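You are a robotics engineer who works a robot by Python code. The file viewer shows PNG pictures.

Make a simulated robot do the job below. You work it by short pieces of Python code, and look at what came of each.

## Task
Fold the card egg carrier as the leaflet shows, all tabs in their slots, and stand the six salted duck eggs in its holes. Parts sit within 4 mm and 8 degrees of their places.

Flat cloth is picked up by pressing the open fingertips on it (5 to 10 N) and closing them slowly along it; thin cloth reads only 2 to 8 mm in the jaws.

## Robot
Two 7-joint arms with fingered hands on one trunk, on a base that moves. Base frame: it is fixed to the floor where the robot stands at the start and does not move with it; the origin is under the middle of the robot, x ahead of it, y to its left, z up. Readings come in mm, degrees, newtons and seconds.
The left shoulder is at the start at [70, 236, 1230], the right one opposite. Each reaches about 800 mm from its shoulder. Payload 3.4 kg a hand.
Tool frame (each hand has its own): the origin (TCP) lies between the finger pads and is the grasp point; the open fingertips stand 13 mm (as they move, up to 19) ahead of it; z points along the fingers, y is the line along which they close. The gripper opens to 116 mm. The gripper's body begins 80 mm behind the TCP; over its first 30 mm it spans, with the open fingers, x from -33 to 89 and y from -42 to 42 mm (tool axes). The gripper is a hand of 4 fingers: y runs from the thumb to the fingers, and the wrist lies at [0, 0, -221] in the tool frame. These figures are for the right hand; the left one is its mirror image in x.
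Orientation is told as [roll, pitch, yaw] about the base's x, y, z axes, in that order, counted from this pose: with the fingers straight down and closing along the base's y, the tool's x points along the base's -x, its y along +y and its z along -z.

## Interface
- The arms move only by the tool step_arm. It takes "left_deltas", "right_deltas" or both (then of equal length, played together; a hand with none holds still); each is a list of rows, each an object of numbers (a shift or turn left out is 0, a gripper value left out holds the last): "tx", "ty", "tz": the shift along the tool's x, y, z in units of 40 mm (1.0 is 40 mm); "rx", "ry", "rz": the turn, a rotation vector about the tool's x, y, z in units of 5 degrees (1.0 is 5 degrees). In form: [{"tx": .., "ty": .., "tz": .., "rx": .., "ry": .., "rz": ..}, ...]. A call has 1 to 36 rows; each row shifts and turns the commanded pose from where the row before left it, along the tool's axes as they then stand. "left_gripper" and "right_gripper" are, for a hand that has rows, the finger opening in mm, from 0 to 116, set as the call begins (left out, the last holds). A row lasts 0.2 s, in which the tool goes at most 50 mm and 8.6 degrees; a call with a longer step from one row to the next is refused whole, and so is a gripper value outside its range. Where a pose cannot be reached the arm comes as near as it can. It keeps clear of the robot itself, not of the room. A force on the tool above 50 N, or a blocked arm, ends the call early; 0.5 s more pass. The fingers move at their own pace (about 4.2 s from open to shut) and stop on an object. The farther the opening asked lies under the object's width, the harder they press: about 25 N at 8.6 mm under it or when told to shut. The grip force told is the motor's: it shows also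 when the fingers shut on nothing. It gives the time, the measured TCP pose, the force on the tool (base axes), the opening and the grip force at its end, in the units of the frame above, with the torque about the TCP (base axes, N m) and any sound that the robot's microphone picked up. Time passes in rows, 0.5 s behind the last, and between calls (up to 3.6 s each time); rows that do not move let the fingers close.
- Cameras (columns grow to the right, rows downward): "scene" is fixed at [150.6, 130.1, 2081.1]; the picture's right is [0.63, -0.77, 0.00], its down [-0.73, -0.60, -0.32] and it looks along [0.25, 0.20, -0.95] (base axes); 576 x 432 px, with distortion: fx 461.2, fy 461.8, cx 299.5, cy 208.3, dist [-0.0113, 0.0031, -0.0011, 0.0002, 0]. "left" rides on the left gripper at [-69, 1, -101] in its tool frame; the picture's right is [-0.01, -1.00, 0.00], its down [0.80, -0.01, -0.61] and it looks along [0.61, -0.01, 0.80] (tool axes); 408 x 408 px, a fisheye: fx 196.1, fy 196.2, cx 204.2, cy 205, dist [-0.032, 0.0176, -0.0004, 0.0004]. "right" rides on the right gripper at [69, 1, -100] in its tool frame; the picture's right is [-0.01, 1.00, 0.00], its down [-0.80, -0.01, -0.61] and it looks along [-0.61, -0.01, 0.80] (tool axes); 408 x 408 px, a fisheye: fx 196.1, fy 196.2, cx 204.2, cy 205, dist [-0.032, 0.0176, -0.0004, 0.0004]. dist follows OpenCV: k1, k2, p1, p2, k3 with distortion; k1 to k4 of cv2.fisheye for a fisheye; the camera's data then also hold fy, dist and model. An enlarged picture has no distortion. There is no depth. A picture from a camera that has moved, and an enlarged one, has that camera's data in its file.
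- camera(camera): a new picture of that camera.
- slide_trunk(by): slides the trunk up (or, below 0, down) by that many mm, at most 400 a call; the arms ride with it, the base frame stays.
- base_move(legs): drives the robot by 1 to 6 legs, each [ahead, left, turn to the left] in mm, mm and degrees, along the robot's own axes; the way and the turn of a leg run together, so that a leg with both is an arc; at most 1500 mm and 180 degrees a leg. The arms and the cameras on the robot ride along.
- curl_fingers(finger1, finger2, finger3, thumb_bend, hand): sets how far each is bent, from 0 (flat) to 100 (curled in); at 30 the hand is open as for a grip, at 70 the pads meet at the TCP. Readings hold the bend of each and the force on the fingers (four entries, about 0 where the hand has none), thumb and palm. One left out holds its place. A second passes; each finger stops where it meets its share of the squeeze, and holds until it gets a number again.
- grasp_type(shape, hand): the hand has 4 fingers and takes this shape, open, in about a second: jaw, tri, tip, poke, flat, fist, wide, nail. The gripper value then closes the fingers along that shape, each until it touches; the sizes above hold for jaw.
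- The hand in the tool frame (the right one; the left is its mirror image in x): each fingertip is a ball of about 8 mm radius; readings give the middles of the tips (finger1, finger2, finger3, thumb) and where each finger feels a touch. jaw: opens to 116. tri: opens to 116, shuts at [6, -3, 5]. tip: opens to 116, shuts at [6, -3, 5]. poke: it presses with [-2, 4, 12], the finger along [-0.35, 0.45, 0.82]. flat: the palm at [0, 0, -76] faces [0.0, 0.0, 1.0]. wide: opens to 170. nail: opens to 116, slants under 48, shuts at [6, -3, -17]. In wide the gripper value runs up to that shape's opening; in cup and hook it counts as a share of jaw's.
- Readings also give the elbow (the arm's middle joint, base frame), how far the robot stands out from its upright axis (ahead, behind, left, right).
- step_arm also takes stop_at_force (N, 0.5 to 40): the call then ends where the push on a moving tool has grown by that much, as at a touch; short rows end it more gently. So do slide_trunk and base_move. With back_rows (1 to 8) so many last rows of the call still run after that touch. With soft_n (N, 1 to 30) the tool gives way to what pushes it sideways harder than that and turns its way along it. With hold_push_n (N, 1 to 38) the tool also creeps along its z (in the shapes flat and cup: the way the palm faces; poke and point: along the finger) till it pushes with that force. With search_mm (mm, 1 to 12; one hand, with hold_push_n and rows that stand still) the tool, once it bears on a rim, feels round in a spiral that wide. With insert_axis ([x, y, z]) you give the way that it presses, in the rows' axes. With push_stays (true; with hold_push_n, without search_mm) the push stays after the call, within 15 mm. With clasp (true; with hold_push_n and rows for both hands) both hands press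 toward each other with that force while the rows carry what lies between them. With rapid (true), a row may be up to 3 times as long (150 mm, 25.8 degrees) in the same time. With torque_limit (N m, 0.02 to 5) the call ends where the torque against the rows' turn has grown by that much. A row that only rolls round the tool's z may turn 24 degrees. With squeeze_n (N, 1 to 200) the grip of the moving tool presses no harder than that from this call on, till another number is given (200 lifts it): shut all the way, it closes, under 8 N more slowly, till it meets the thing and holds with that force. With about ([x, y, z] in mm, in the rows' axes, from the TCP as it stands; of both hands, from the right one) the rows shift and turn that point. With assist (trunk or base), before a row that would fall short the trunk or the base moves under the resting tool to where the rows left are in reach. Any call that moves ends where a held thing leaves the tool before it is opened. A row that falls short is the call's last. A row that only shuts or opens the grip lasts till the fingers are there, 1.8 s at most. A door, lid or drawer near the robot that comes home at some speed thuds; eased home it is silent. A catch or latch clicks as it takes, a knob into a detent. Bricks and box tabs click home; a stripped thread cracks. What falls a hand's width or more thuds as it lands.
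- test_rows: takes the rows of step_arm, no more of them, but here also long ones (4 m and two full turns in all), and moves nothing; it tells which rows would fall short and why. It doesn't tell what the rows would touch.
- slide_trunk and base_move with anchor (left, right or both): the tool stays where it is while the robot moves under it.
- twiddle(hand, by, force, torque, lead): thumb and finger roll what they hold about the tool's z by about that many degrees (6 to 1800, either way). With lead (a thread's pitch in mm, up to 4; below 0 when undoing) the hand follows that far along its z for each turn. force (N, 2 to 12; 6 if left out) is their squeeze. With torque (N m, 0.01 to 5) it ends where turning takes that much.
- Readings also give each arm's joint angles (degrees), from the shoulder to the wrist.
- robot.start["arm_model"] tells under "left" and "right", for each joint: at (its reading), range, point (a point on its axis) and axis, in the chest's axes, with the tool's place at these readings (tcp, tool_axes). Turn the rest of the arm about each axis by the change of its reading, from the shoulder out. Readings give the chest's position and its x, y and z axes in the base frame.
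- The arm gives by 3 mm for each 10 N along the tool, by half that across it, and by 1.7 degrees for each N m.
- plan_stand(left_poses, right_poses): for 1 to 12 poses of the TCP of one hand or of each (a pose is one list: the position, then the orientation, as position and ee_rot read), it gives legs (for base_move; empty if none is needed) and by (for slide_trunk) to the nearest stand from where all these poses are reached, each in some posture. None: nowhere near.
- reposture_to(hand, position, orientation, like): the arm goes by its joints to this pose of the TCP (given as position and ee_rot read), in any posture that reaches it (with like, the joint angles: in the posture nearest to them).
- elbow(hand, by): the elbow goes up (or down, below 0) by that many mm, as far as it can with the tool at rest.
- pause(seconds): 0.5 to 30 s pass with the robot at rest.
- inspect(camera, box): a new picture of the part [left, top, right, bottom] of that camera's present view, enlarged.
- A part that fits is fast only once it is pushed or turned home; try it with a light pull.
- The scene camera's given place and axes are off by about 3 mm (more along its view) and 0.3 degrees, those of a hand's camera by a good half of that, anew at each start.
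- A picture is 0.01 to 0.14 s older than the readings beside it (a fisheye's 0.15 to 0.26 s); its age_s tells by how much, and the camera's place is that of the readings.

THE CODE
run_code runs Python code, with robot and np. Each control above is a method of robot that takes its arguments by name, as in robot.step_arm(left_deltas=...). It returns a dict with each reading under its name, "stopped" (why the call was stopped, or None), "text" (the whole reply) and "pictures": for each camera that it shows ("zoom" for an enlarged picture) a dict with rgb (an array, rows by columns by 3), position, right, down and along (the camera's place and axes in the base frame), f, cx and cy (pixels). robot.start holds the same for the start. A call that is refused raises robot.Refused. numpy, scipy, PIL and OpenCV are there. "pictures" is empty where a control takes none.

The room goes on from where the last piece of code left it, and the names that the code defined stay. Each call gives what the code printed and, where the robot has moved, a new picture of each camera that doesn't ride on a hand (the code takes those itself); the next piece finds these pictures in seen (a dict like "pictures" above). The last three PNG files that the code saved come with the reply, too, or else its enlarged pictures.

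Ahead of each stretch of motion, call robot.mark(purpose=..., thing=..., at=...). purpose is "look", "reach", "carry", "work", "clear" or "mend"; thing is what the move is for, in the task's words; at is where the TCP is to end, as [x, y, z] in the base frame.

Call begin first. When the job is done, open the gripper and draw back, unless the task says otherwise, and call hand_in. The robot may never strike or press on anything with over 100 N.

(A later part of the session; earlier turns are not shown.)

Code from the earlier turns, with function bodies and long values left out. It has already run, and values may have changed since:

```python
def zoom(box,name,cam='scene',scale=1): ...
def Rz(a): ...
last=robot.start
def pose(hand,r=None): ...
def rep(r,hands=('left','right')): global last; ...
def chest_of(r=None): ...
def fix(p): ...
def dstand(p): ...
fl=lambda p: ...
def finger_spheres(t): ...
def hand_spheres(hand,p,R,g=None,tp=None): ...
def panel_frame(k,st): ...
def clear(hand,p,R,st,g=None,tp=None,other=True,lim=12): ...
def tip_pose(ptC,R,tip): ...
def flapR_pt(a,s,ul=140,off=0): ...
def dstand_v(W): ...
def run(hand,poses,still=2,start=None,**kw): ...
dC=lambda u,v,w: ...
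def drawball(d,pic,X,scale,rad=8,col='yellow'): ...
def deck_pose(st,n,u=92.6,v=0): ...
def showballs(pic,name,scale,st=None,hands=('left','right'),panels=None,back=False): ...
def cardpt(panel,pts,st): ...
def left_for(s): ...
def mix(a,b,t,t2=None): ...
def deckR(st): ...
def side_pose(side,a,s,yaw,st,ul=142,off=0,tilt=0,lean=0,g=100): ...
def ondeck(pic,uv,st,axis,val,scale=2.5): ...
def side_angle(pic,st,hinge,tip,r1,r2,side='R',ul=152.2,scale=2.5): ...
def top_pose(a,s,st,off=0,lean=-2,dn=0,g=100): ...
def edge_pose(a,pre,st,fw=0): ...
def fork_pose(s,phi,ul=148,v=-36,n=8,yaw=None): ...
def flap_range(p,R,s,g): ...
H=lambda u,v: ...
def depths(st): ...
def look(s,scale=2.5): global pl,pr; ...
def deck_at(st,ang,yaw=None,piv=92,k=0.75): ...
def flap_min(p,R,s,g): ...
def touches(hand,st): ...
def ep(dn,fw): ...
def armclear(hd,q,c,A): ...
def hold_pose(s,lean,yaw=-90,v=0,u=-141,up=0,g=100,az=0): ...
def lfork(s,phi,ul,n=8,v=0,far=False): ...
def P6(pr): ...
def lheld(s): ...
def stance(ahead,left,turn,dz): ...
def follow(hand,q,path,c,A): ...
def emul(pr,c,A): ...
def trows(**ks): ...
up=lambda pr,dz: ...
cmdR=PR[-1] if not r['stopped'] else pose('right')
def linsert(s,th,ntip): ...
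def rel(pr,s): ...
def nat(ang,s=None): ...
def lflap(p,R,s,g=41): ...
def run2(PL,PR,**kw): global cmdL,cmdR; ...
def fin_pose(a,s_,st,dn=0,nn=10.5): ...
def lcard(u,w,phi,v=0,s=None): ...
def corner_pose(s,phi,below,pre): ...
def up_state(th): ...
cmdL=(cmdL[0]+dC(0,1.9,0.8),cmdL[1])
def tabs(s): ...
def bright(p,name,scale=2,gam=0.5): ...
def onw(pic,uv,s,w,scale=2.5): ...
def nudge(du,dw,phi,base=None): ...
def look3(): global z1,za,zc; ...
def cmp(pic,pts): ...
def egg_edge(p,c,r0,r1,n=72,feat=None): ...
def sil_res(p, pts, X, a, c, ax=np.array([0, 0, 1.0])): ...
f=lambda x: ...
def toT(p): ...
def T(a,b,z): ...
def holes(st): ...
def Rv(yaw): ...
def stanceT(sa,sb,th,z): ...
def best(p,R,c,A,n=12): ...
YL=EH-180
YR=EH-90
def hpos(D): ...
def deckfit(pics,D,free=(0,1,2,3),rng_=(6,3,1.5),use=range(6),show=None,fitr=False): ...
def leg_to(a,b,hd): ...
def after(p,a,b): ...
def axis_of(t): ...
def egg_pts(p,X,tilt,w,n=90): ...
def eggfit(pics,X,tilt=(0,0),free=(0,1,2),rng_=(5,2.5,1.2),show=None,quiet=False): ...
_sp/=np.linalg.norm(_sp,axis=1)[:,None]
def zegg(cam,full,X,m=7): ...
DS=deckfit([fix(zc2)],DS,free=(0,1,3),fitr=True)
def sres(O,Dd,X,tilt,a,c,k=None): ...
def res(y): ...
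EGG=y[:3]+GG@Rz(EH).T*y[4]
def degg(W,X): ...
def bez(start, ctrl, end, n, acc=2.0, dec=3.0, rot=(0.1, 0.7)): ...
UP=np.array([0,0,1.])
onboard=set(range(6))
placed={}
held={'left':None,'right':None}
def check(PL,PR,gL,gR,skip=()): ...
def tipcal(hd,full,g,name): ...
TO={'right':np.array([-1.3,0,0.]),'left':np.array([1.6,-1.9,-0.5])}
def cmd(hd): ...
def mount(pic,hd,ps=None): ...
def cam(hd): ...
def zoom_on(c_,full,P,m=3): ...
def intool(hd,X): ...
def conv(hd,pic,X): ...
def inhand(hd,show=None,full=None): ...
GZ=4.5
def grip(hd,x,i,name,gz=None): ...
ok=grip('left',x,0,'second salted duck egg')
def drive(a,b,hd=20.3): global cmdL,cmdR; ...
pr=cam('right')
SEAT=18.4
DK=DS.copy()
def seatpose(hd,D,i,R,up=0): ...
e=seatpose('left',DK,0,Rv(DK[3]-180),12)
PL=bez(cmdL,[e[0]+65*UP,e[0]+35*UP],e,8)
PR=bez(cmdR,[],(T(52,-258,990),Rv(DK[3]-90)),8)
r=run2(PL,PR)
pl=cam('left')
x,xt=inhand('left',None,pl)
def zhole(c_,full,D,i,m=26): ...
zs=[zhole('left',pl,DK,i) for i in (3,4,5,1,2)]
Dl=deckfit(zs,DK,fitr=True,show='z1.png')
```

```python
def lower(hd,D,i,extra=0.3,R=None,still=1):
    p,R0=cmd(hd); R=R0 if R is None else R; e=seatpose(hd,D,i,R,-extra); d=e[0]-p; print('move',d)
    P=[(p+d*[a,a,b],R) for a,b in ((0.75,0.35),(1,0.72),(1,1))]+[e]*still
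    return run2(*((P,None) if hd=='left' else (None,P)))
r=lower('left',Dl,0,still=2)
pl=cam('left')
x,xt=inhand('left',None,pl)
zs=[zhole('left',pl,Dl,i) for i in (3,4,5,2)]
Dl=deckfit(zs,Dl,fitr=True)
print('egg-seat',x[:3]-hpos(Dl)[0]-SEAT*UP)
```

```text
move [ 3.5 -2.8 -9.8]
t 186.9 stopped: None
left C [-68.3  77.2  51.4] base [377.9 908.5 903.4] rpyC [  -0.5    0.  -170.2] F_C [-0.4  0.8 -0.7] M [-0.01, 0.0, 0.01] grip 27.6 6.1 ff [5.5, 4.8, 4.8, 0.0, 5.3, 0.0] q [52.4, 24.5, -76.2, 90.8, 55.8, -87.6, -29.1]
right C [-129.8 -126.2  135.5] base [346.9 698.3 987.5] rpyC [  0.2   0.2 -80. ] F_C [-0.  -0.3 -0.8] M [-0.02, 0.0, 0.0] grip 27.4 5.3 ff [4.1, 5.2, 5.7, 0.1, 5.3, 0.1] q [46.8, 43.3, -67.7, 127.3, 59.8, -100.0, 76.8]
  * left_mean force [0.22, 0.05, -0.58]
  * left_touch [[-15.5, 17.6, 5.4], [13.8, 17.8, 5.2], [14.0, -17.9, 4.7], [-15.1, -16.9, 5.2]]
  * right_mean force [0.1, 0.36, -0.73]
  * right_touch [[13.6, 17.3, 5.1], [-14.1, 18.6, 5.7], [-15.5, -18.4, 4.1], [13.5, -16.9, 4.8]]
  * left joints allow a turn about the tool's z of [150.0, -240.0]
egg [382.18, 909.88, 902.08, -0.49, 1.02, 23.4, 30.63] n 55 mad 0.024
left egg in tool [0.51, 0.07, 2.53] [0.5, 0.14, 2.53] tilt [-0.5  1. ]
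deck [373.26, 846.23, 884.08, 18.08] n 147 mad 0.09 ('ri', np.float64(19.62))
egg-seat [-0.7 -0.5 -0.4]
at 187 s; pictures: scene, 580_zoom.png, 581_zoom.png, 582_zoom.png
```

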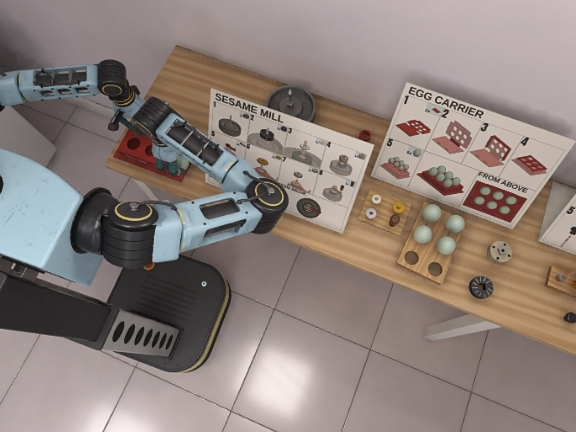

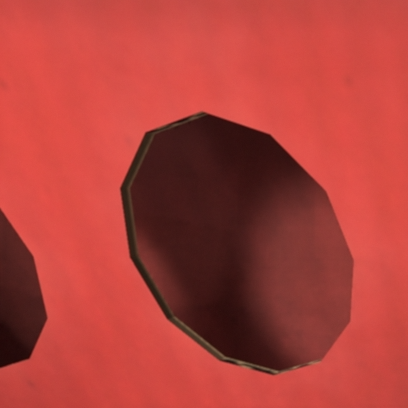

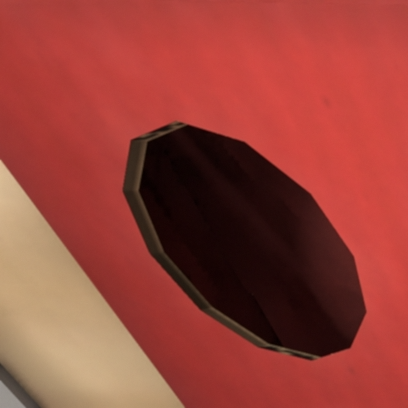

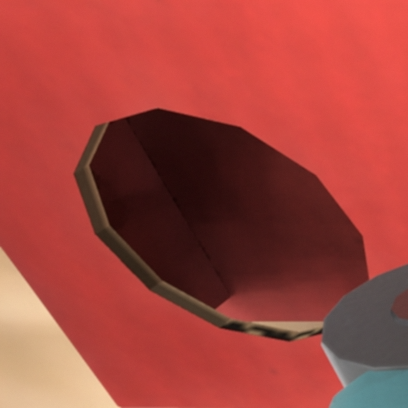

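```python
c0L=cmdL
PL=[(cmdL[0]-0.6*k*UP,cmdL[1]) for k in range(1,6)]
r=run2(PL,None,stop_at_force=1.2)
if r['stopped']: cmdL=(c0L[0]+(pose('left')[0][2]-903.4)*UP,c0L[1])
pl=cam('left')
x,xt=inhand('left','z1.png',pl)
zs=[zhole('left',pl,Dl,i) for i in (3,4,5,2)]
Dl=deckfit(zs,Dl,fitr=True)
print('egg-seat',x[:3]-hpos(Dl)[0]-SEAT*UP)
```

```text
t 188.5 stopped: stopped in row 5 (left hand): the force on the tool changed by as much as was asked; the commanded pose now lies on the row's line, as far along as the tool got
left C [-66.8  79.7  50.4] base [379.  911.2 902.4] rpyC [  -0.5    0.  -170.2] F_C [ 0.3  0.3 -0.9] M [-0.01, 0.03, 0.03] grip 27.8 5.9 ff [5.8, 5.0, 5.0, 0.0, 5.3, 0.1] q [52.3, 24.6, -76.2, 90.7, 55.8, -87.4, -29.3]
right C [-129.6 -126.1  135.4] base [347.  698.4 987.4] rpyC [  0.2   0.2 -80. ] F_C [-0.4  0.1  0.1] M [0.04, -0.04, -0.02] grip 27.4 6.4 ff [4.1, 5.3, 5.6, 0.0, 5.2, 0.0] q [46.8, 43.3, -67.7, 127.3, 59.8, -100.0, 76.8]
  * left_touch [[-15.6, 18.3, 5.8], [13.5, 18.1, 5.6], [14.3, -18.0, 5.0], [-15.4, -16.7, 5.6]]
  * right_touch [[14.4, 17.2, 4.1], [-14.4, 18.2, 4.9], [-14.9, -18.3, 5.2], [13.6, -16.9, 5.0]]
  * left joints allow a turn about the tool's z of [150.0, -240.0]
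  * stopped in row 5 (left hand) the force on the tool changed by as much as was asked; the commanded pose now lies on the row's line, as far along as the tool got
stopped in row 5 (left hand): the force on the tool changed by as much as was asked; the commanded pose now lies on the row's line, as far along as the tool got
egg [382.19, 909.82, 901.11, -0.3, 0.9, 23.4, 30.63] n 51 mad 0.022
left egg in tool [0.51, 0.12, 2.5] [0.5, 0.2, 2.5] tilt [-0.3  0.9]
deck [373.34, 845.67, 884.48, 18.23] n 147 mad 0.09 ('ri', np.float64(19.62))
egg-seat [-0.6 -0.  -1.8]
at 189 s; pictures: scene, z1.png
```

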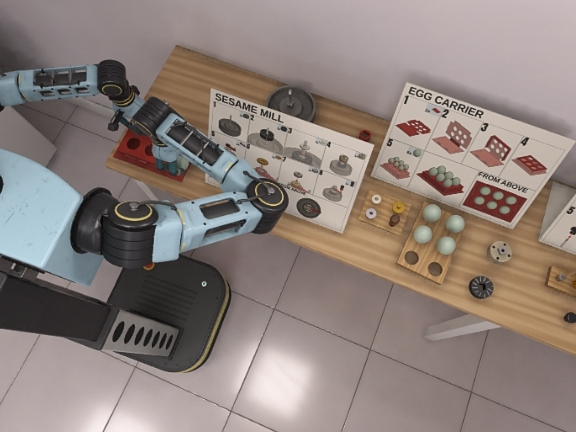

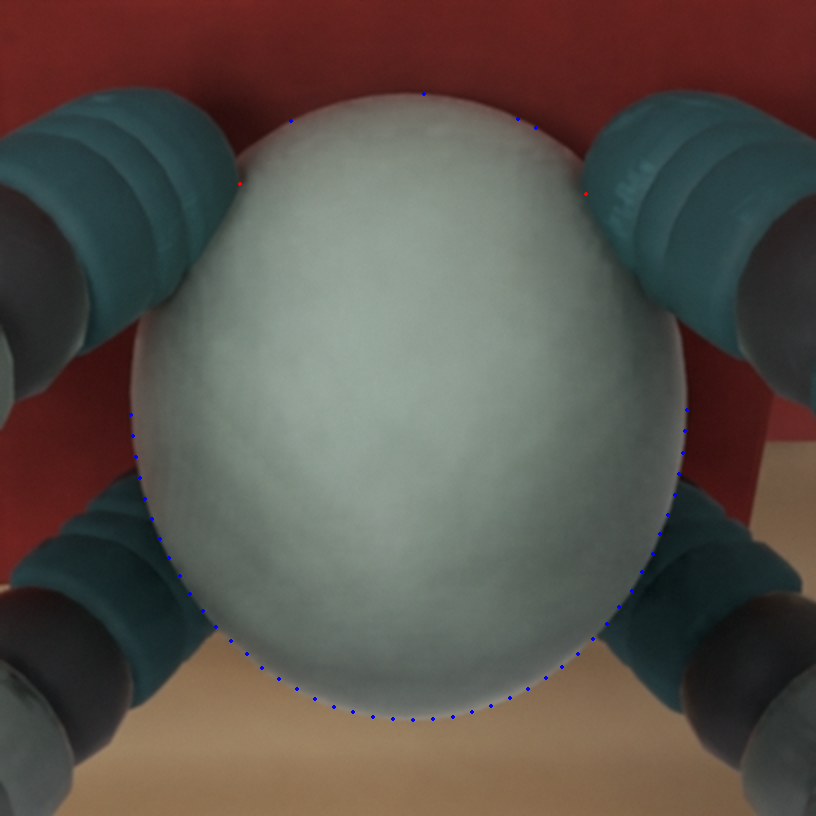

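```python
robot.mark(purpose='clear',thing='salted duck egg in the rear left hole',at=fl(cmdL[0]))
r=run2([cmdL]*2,None,left_gripper=46)
pl=cam('left')
x,xt=inhand('left','z1.png',pl)
zs=[zhole('left',pl,Dl,i) for i in (3,4,5,2)]
Dl=deckfit(zs,Dl,fitr=True)
print('egg-seat',xt[:3]-hpos(Dl)[0]-SEAT*UP)
pr=cam('right'); bright(pr,'pr.png',2.5,0.8)
```

```text
t 189.7 stopped: None
left C [-66.8  79.7  50.8] base [379.  911.2 902.8] rpyC [  -0.5    0.  -170.2] F_C [ 0.  -0.6 -0.8] M [-0.03, 0.0, 0.0] grip 45.9 0.1 ff [0.0, 0.0, 0.0, 0.0, 0.1, 0.1] q [52.3, 24.6, -76.2, 90.7, 55.8, -87.4, -29.3]
right C [-129.8 -126.2  135.5] base [346.9 698.3 987.5] rpyC [  0.2   0.2 -80. ] F_C [-0.1  0.2 -0.6] M [-0.03, -0.02, 0.01] grip 27.4 6.1 ff [4.1, 5.2, 5.6, 0.0, 5.3, 0.0] q [46.8, 43.3, -67.7, 127.3, 59.8, -100.0, 76.8]
  * left_mean force [0.02, -0.18, -0.22]
  * right_mean force [0.04, 0.09, -0.78]
  * right_touch [[14.1, 16.6, 4.9], [-14.3, 17.5, 5.6], [-14.6, -18.1, 4.5], [13.6, -17.0, 5.3]]
  * left joints allow a turn about the tool's z of [150.0, -240.0]
egg [382.26, 909.78, 900.73, -0.18, 0.55, 23.4, 30.63] n 75 mad 0.021
left egg in tool [0.51, 0.24, 2.86] [0.55, 0.25, 2.89] tilt [-0.2  0.6]
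deck [373.33, 845.63, 884.2, 18.22] n 144 mad 0.09 ('ri', np.float64(19.61))
egg-seat [-0.5 -0.1 -1.9]
at 190 s; pictures: scene, z1.png, pr.png
```

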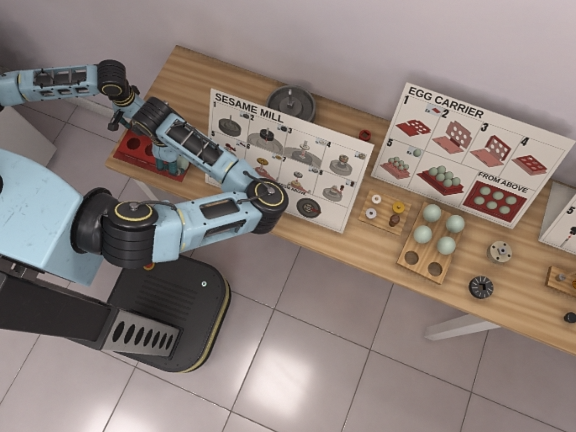

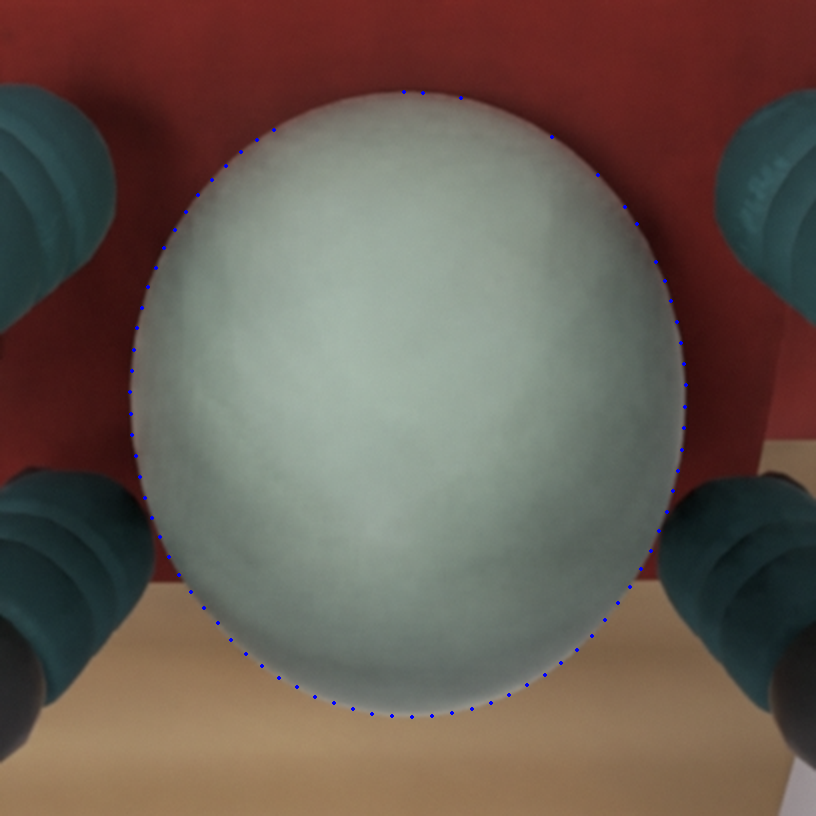

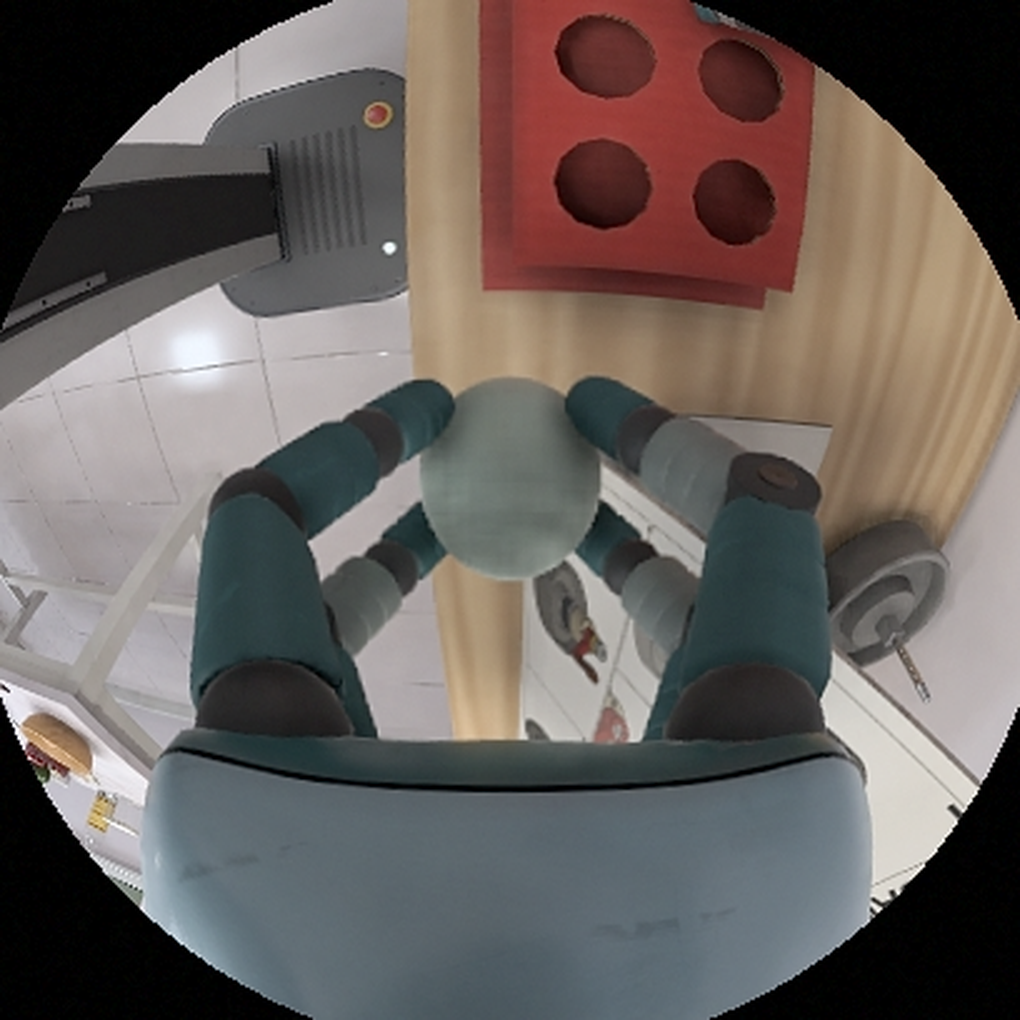

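```python
SEAT=16.5; placed[0]=hpos(Dl)[0]+SEAT*UP; held['left']=None
Dr=deckfit([zhole('right',pr,DK,i) for i in (1,2,4,5)],DK,fitr=True,show='z1.png')
e=seatpose('right',Dr,1,Rv(DK[3]-90),11)
PL=bez(cmdL,[cmdL[0]+55*UP,cmdL[0]+85*UP],(T(50,30,995),Rv(YL)),9,acc=2.5,dec=2,rot=(0.35,0.9)); PL+=[PL[-1]]*1
PR=[cmdR]*2+bez(cmdR,[e[0]+65*UP,e[0]+40*UP],e,8)
check(PL,PR,46,28)
```

```text
deck [374.34, 845.85, 883.29, 18.13] n 187 mad 0.07 ('ri', np.float64(19.7))
left margin 17.6 err 0.0 stand 172 arm 242 {'h0': 4.4} steps [ 5.5 16.6 27.5 27.2 27.5 27.6 27.6 20.7  6.9  0. ]
right margin 16.0 err 0.0 stand 47 arm 133 {'h0': 14.9, 'egg-h0': 12.7} steps [ 0.   0.   9.2 27.7 36.9 36.9 36.8 29.9 18.4  6.2]
hands [81, 86, 82, 56, 36, 25, 31, 47, 54, 55]
at 190 s; pictures: z1.png
```

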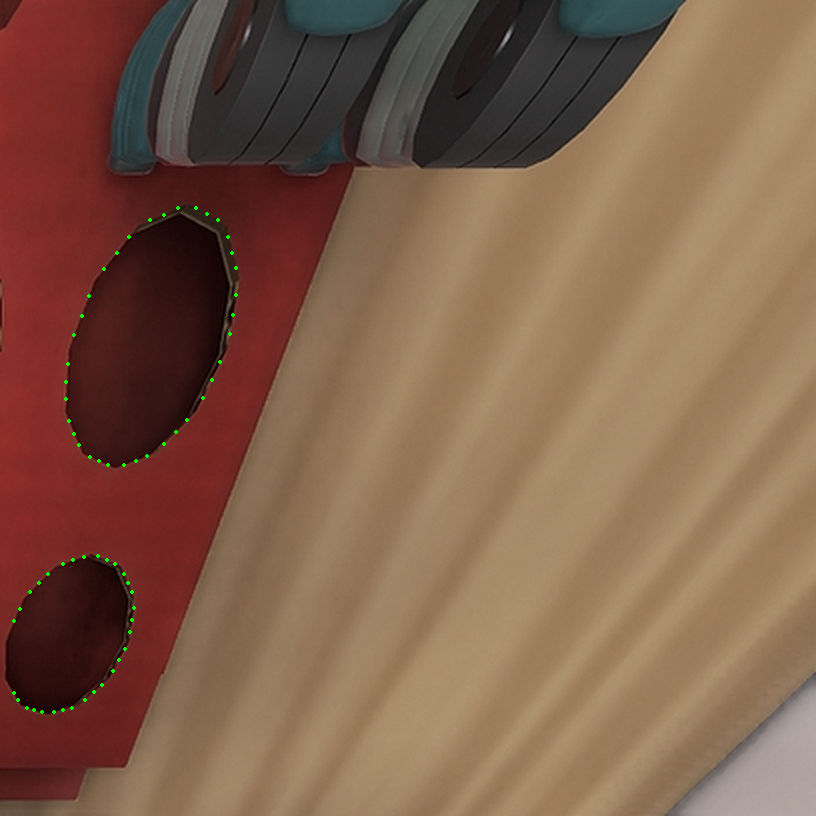

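```python
PL=PL+[PL[-1]]*2
PR=[cmdR]*3+bez(cmdR,[e[0]+65*UP,e[0]+40*UP],e,9)
check(PL,PR,46,28)
robot.mark(purpose='carry',thing='salted duck egg to the rear middle hole',at=fl(e[0]-11*UP))
r=run2(PL,PR)
def gauge(hd,D,i,use,free=(0,1,2,3)):
    full=cam(hd); bright(full,'p.png',2.5,0.8)
    x,xt=inhand(hd,None,full)
    zs=[]
    for k in use:
        try: zs.append(zhole(hd,full,D,k))
        except robot.Refused as e: print('no zoom',k)
    D=deckfit(zs,D,free=free,fitr=True,use=use)
    print('egg-seat',x[:3]-hpos(D)[i]-SEAT*UP); return D,x,xt
Dr,x,xt=gauge('right',Dr,1,(3,4,5)); held['right']=intool('right',x)
pl=cam('left'); bright(pl,'pl.png',2.5,0.8)
```

```text
left margin 17.6 err 0.0 stand 172 arm 242 {'h0': 4.4} steps [ 5.5 16.6 27.5 27.2 27.5 27.6 27.6 20.7  6.9  0.   0.   0. ]
right margin 16.0 err 0.0 stand 47 arm 134 {'h0': 14.9, 'egg-h0': 12.7} steps [ 0.   0.   0.   7.8 23.4 31.2 31.2 31.2 31.  25.5 15.6  5.2]
hands [81, 86, 91, 84, 73, 65, 56, 56, 55, 53, 54, 55]
t 193.3 stopped: None
left C [-171.4  158.1  143.3] base [264.1 973.4 995.3] rpyC [  -0.1    0.  -176.4] F_C [-0.4 -0.  -1. ] M [0.02, 0.05, -0.02] grip 45.8 0.1 ff [0.0, 0.0, 0.1, 0.0, 0.0, 0.1] q [50.5, 53.2, -67.7, 127.7, 65.4, -95.4, -29.3]
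right C [-56.3  22.6  61.2] base [397.8 856.2 913.2] rpyC [  0.2   0.1 -80. ] F_C [ 0.6  0.4 -0.4] M [-0.03, 0.03, -0.03] grip 27.4 5.6 ff [4.1, 5.4, 5.6, 0.0, 5.4, 0.1] q [52.1, 9.9, -74.1, 80.6, 51.8, -90.6, 66.8]
  * right_touch [[14.6, 16.0, 4.8], [-14.9, 19.6, 4.5], [-15.0, -17.7, 4.7], [14.0, -16.7, 5.6]]
  * left joints allow a turn about the tool's z of [140.0, -210.0]
  * right joints allow a turn about the tool's z of [130.0, -240.0]
egg [402.03, 854.71, 910.43, -0.05, -0.06, 23.4, 30.63] n 51 mad 0.018
right egg in tool [0.16, 0.51, 5.44] [0.18, 0.51, 5.44] tilt [-0.1 -0.1]
deck [372.44, 844.1, 884.42, 17.9] n 57 mad 0.02 ('ri', np.float64(19.64))
egg-seat [2.  1.7 9.5]
at 193 s; pictures: scene, p.png, pl.png
```

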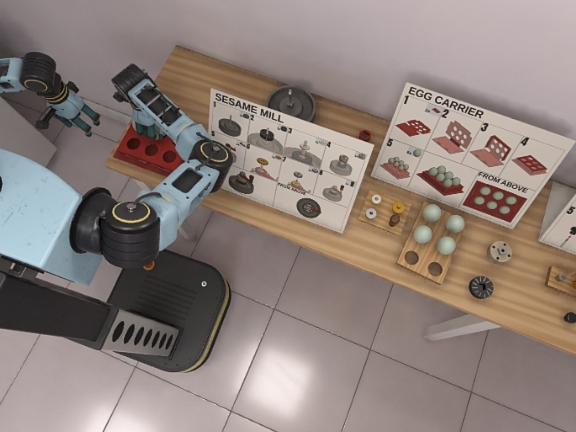

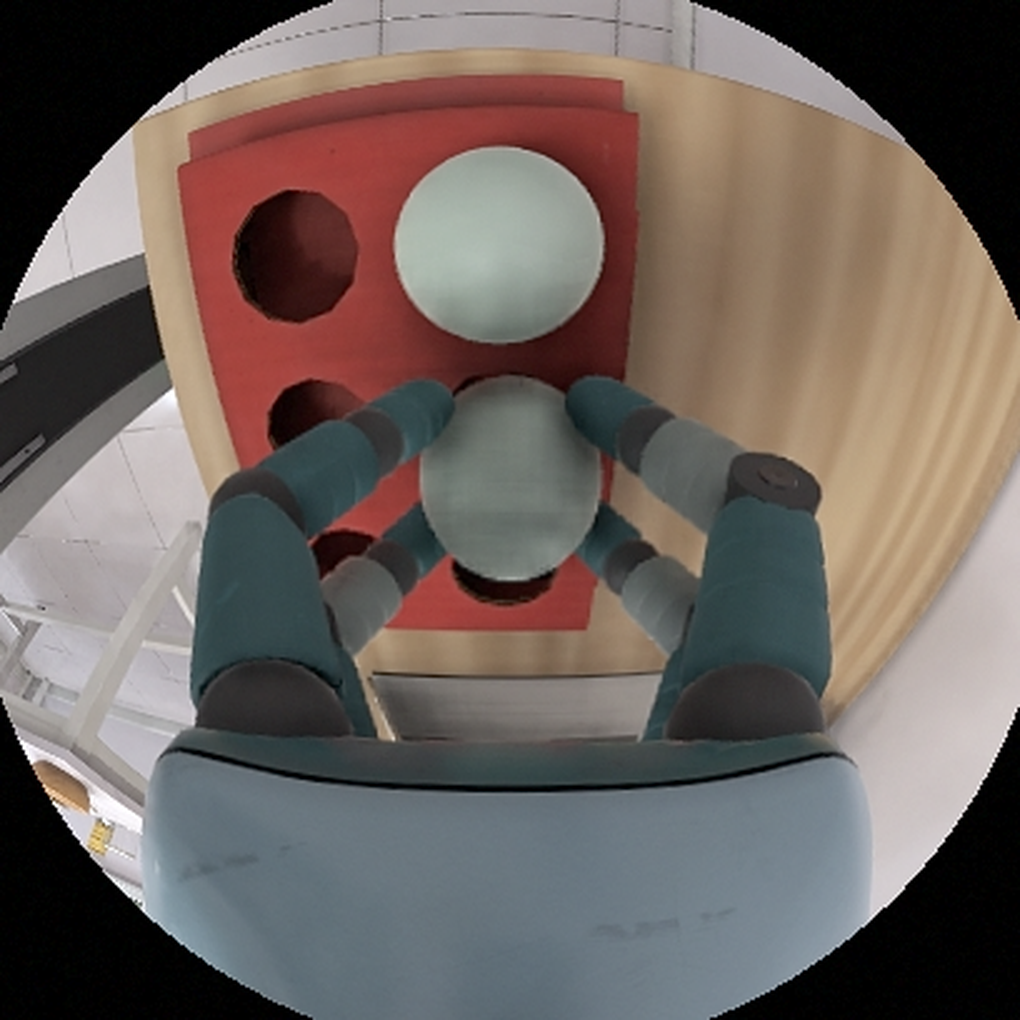

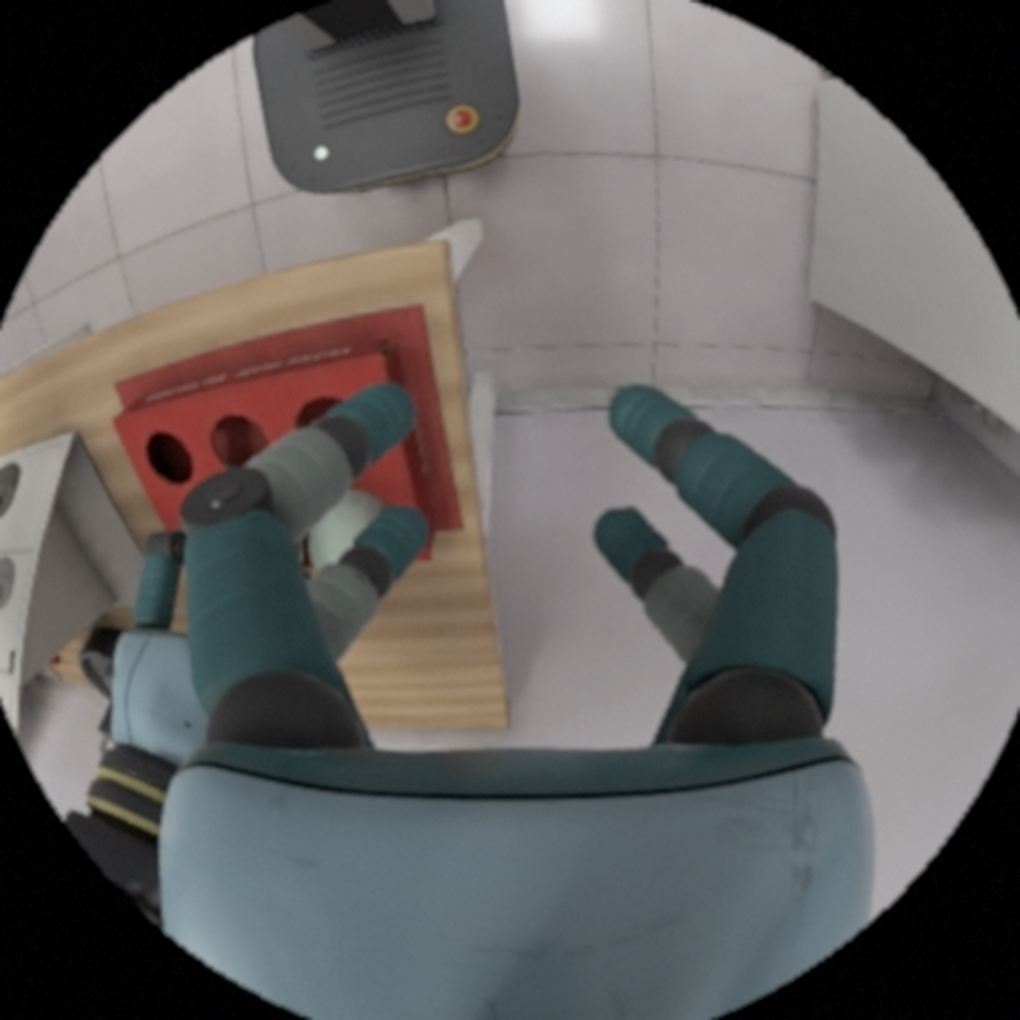

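```python
pr=cam('right'); X0=hpos(Dr)[0]+SEAT*UP; x0=eggfit([zegg('right',pr,X0)],X0); print(x0[:3]-X0)
assert np.linalg.norm(x0[:3]-X0)<1.5
r=lower('right',Dr,1,extra=0.7,still=2)
Dr,x,xt=gauge('right',Dr,1,(3,4,5))
```

```text
egg [382.06, 908.46, 901.51, 0.0, 0.0, 23.4, 30.63] n 90 mad 0.015
[-0.2  0.1  0.6]
move [ -2.   -1.7 -10.2]
t 194.4 stopped: None
left C [-171.7  158.   143.7] base [263.8 973.2 995.7] rpyC [   0.     0.  -176.4] F_C [ 0.7  0.1 -0.4] M [0.0, -0.03, 0.0] grip 45.8 0.1 ff [0.2, 0.0, 0.0, 0.1, 0.0, 0.0] q [50.5, 53.1, -67.7, 127.8, 65.4, -95.5, -29.2]
right C [-57.9  23.6  51.8] base [396.  857.  903.8] rpyC [  0.3   0.1 -80. ] F_C [1.  0.1 3.3] M [-0.01, -0.04, 0.0] grip 27.4 6.3 ff [5.0, 6.2, 5.7, 0.0, 5.6, 0.0] q [51.2, 9.9, -74.6, 80.3, 51.0, -89.5, 66.8]
  * left_mean force [-0.21, -0.22, -0.05]
  * right_mean force [1.17, 0.86, 2.78]
  * right_touch [[14.9, 16.6, 4.7], [-15.2, 18.9, 4.8], [-15.1, -18.2, 5.5], [14.3, -16.8, 5.2]]
  * right joints allow a turn about the tool's z of [130.0, -240.0]
egg [400.2, 853.2, 900.55, 0.1, -0.08, 23.4, 30.63] n 50 mad 0.019
right egg in tool [0.25, 0.67, 5.14] [0.29, 0.67, 5.11] tilt [ 0.1 -0.1]
deck [372.78, 844.08, 883.42, 17.73] n 59 mad 0.04 ('ri', np.float64(19.63))
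egg-seat [-0.2  0.2  0.6]
at 194 s; pictures: scene, p.png
```

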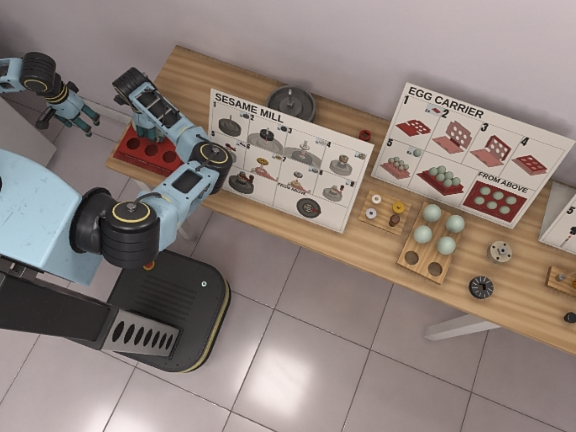

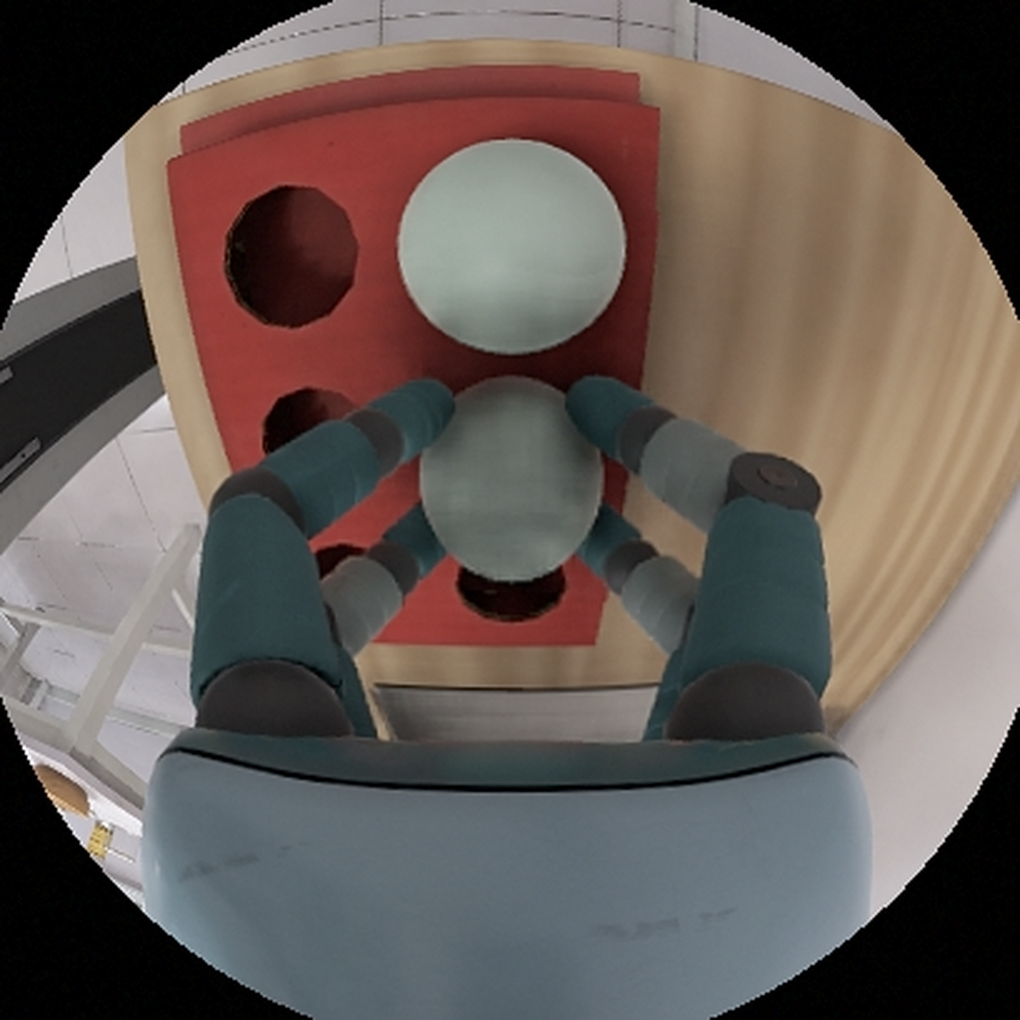

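```python
placed[1]=x[:3].copy(); placed[0]=x0[:3].copy(); held['right']=None
PR=[cmdR]*3+bez(cmdR,[cmdR[0]+55*UP,cmdR[0]+85*UP],(T(42,-180,995),Rv(YR)),8,acc=2.5,dec=1.5,rot=(0.35,0.9))
check(None,PR,46,47)
robot.mark(purpose='clear',thing='salted duck egg in the rear middle hole',at=fl(PR[-1][0]))
r=run2(None,PR,right_gripper=47)
assert r['stopped'] is None and 'heard' not in r
pr=cam('right'); bright(pr,'pr.png',2.5,0.8)
def tilts(c_,full,ids):
    for i in ids:
        try: z=zegg(c_,full,placed[i],9)
        except robot.Refused: print(c_,i,'not in view'); continue
        x=eggfit([z],placed[i],rng_=(7,4,2,1.2),free=(0,1) if c_=='scene' else (0,1,2),quiet=True); print(c_,i,end=' '); eggfit([z],x[:3],free=range(5),rng_=(1.5,1.2))
tilts('right',pr,(0,1))
```

```text
left margin 17.5 err 0.0 stand 277 arm 377 {} steps [0. 0. 0. 0. 0. 0. 0. 0. 0. 0. 0.]
right margin 18.1 err 0.0 stand 103 arm 133 {'h0': 18.5, 'h1': 4.7} steps [ 0.   0.   0.   5.6 16.9 28.1 27.8 28.1 28.2 28.2  9.4]
hands [56, 56, 56, 54, 51, 51, 51, 51, 59, 72, 78]
t 198.2 stopped: None
left C [-171.7  158.2  143.9] base [263.8 973.4 995.9] rpyC [  -0.1   -0.1 -176.4] F_C [ 0.5  0.7 -0.2] M [0.02, -0.01, -0.02] grip 45.8 0.1 ff [0.0, 0.0, 0.1, 0.0, 0.0, 0.1] q [50.5, 53.1, -67.8, 127.6, 65.4, -95.4, -29.3]
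right C [-149.   -47.8  141.6] base [316.4 773.  993.6] rpyC [  0.3   0.3 -86. ] F_C [ 0.   0.3 -0.8] M [0.0, 0.01, -0.02] grip 47.0 0.0 ff [0.0, 0.0, 0.0, 0.0, 0.0, 0.0] q [54.0, 27.6, -75.6, 119.6, 59.9, -101.3, 92.6]
  * right joints allow a turn about the tool's z of [90.0, -270.0]
right 0 egg [380.39, 905.67, 898.73, 1.01, 1.0, 23.4, 30.63] n 77 mad 0.022
right 1 egg [398.18, 850.57, 899.23, 1.2, 0.48, 23.4, 30.63] n 90 mad 0.02
at 198 s; pictures: scene, pr.png
```

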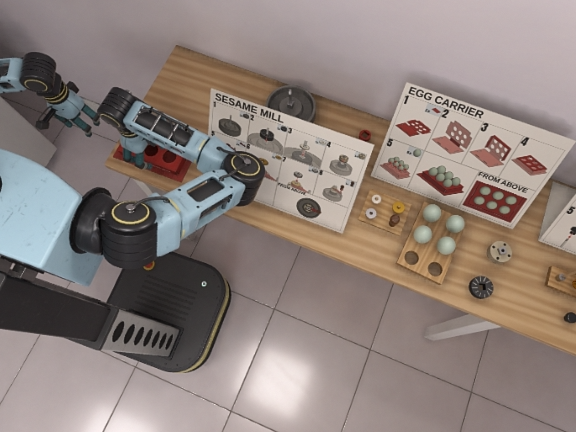

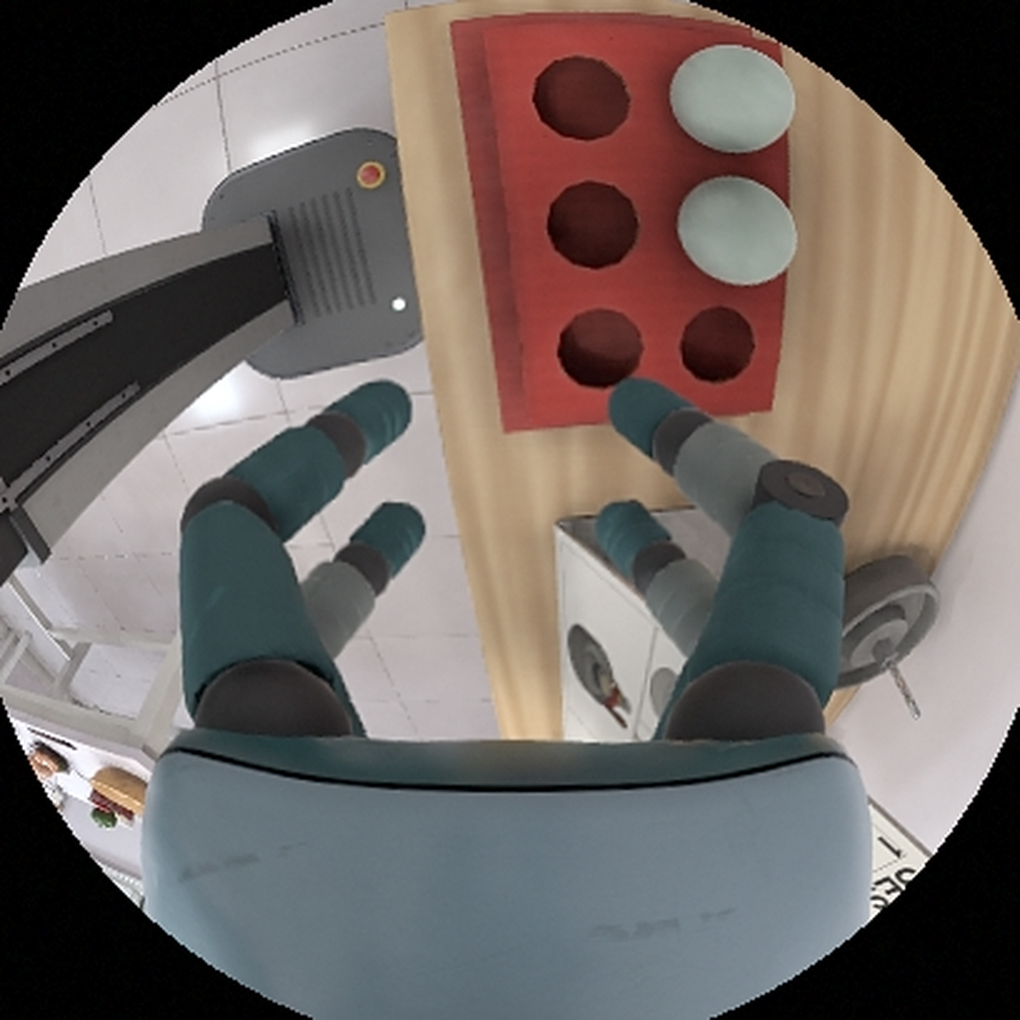

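```python
robot.mark(purpose='reach',thing='salted duck eggs',at=after(cmdR[0],-301,-905))
r=drive(-301,-905)
pl=cam('left'); pr=cam('right'); bright(pr,'pr.png',2.5,0.8)
def boardoff(hd,full,ids):
    out=[]
    for i in ids:
        x=eggfit([zegg(hd,full,EGG[i],9)],EGG[i],rng_=(7,4,2,1.2)); out.append(x[:3]-EGG[i])
    print(hd,np.array(out)); return np.array(out)
oR=boardoff('right',pr,(1,2,4,5))
zc=zoom([108,105,208,192],'z1.png','scene',2); DK=deckfit([fix(zc)],DK,free=(0,1,3),use=(2,3,4,5))
```

```text
stand clearance 49
t 202.7 stopped: None
left C [ -66.2 -556.5  143.2] base [472.8 281.9 995.2] rpyC [  -0.2    0.  -174.9] F_C [-1.3  0.1  0.1] M [-0.03, 0.04, 0.01] grip 45.8 0.1 ff [0.0, 0.0, 0.0, 0.1, 0.0, 0.1] q [50.5, 53.1, -67.7, 127.6, 65.4, -95.4, -29.3]
right C [ -38.8 -762.9  140.9] base [530.2  81.8 992.9] rpyC [  0.1   0.2 -84.6] F_C [ 0.2 -0.3 -0.3] M [0.02, -0.01, -0.01] grip 47.0 0.0 ff [0.0, 0.0, 0.0, 0.0, 0.1, 0.0] q [54.0, 27.5, -75.6, 119.5, 60.1, -101.5, 92.6]
robot [-291.9 -887.2    0. ] 21.5 L [  49.9 -690.2  995. ] R [  47.  -900.4  995. ]
egg [627.04, 87.02, 889.94, 0.0, 0.0, 23.4, 30.63] n 63 mad 0.024
egg [693.55, 100.81, 889.57, 0.0, 0.0, 23.4, 30.63] n 62 mad 0.028
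egg [635.08, 35.58, 903.0, 0.0, 0.0, 23.4, 30.63] n 27 mad 0.57
too few 6
right [[ 2.4 -3.1  2.9]
 [ 2.6 -3.5  2.5]
 [-3.8 11.8 15.9]
 [ 0.   0.   0. ]]
deck [369.61, 848.1, 881.43, 18.01] n 144 mad 0.07
at 203 s; pictures: scene, pr.png, z1.png
```

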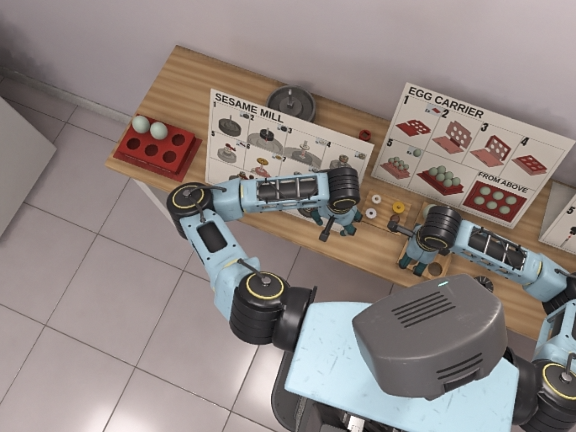

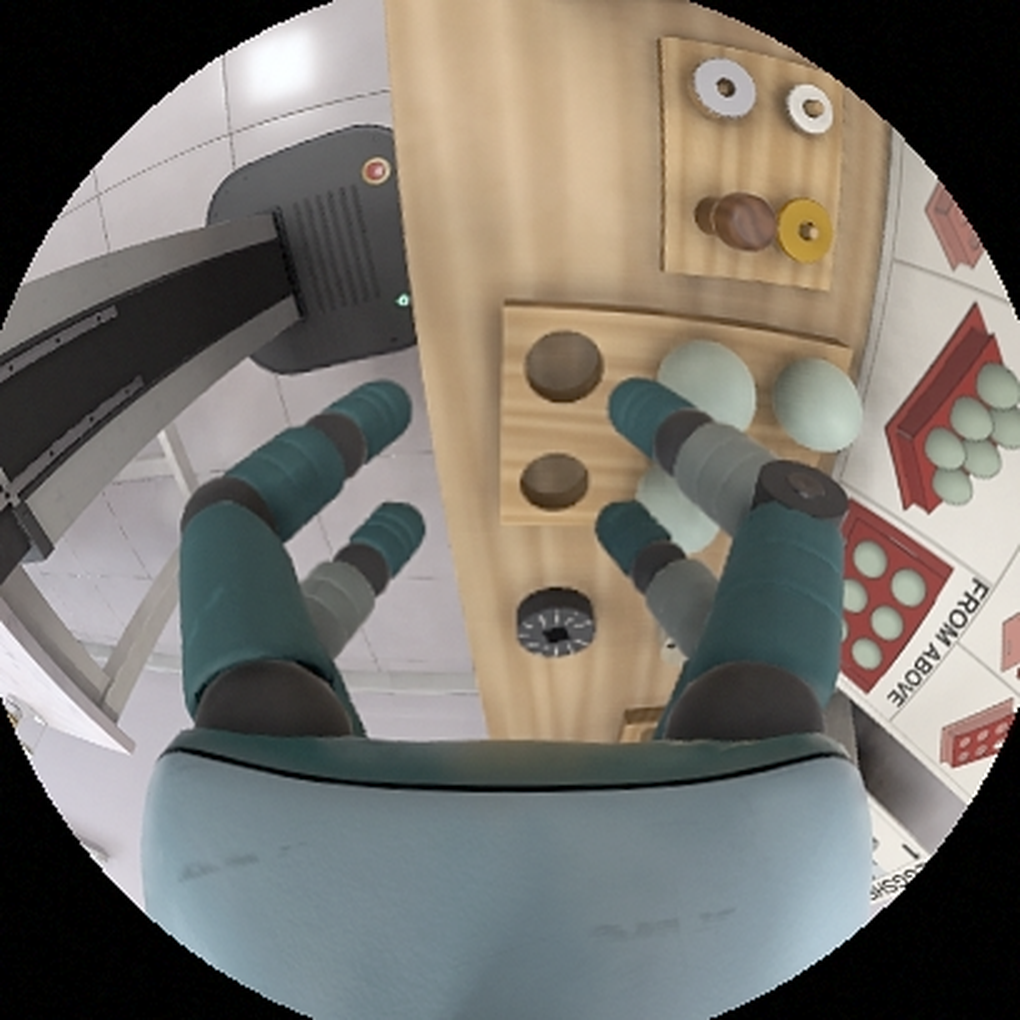

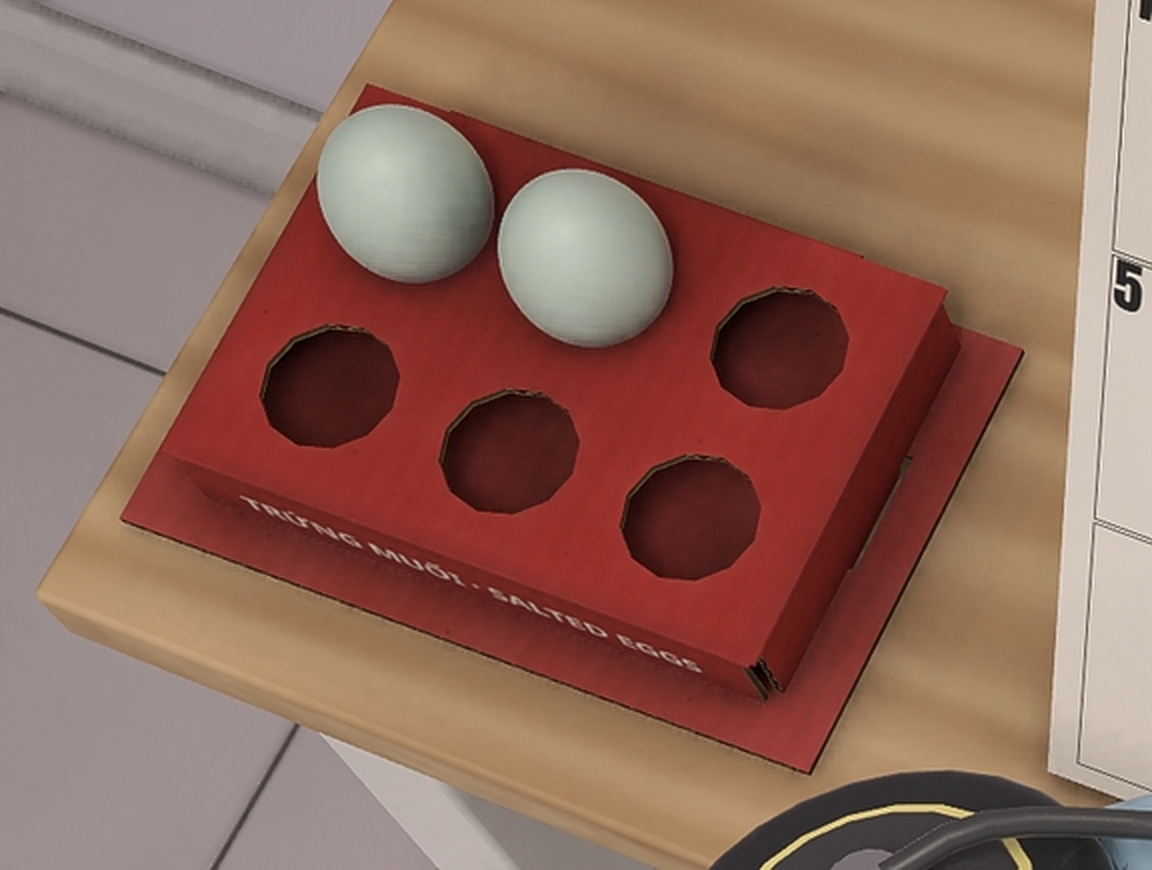

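```python
gp=EGG[4]+[2.0,-2.6,1.5]-Rv(YR)@TO['right']+GZ*UP
PR=bez(cmdR,[gp+100*UP,gp+70*UP],(gp,Rv(YR)),9)
PL=bez(cmdL,[],(T(62,-785,995),Rv(YL)),9)
check(PL,PR,46,47)
robot.mark(purpose='reach',thing='third salted duck egg',at=fl(gp))
r=run2(PL,PR)
x,xt=inhand('right','z1.png')
```

```text
left margin 17.4 err 0.0 stand 45 arm 187 {} steps [ 3.7 11.  14.7 14.7 14.7 14.7 12.2  7.3  2.4]
right margin 15.3 err 0.0 stand 151 arm 265 {'e4': 2.6, 'e5': 4.2} steps [ 7.5 22.4 29.9 29.9 29.5 29.6 24.9 15.   5. ]
hands [79, 82, 89, 96, 99, 91, 84, 81, 81]
t 205.7 stopped: None
left C [ -39.7 -648.7  145.2] base [512.5 194.6 997.2] rpyC [  -0.1    0.  -176.2] F_C [-0.4 -0.5 -0.3] M [0.01, 0.0, 0.0] grip 45.8 0.0 ff [0.1, 0.0, 0.0, 0.1, 0.0, 0.0] q [53.7, 32.5, -72.0, 118.7, 61.5, -101.3, -20.9]
right C [  59.8 -837.4   38. ] base [638.6  22.5 890. ] rpyC [  0.2   0.1 -86. ] F_C [-0.2 -0.2  0.8] M [0.0, -0.02, -0.01] grip 47.0 0.0 ff [0.0, 0.1, 0.0, 0.1, 0.1, 0.0] q [47.1, 38.8, -75.0, 102.2, 55.1, -83.8, 70.1]
  * left joints allow a turn about the tool's z of [160.0, -200.0]
  * right joints allow a turn about the tool's z of [150.0, -250.0]
egg [643.47, 21.5, 889.85, -0.26, 0.25, 23.4, 30.63] n 53 mad 0.019
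right egg in tool [0.29, 2.65, 3.66] [0.38, 2.67, 3.54] tilt [-0.3  0.2]
at 206 s; pictures: scene, z1.png
```

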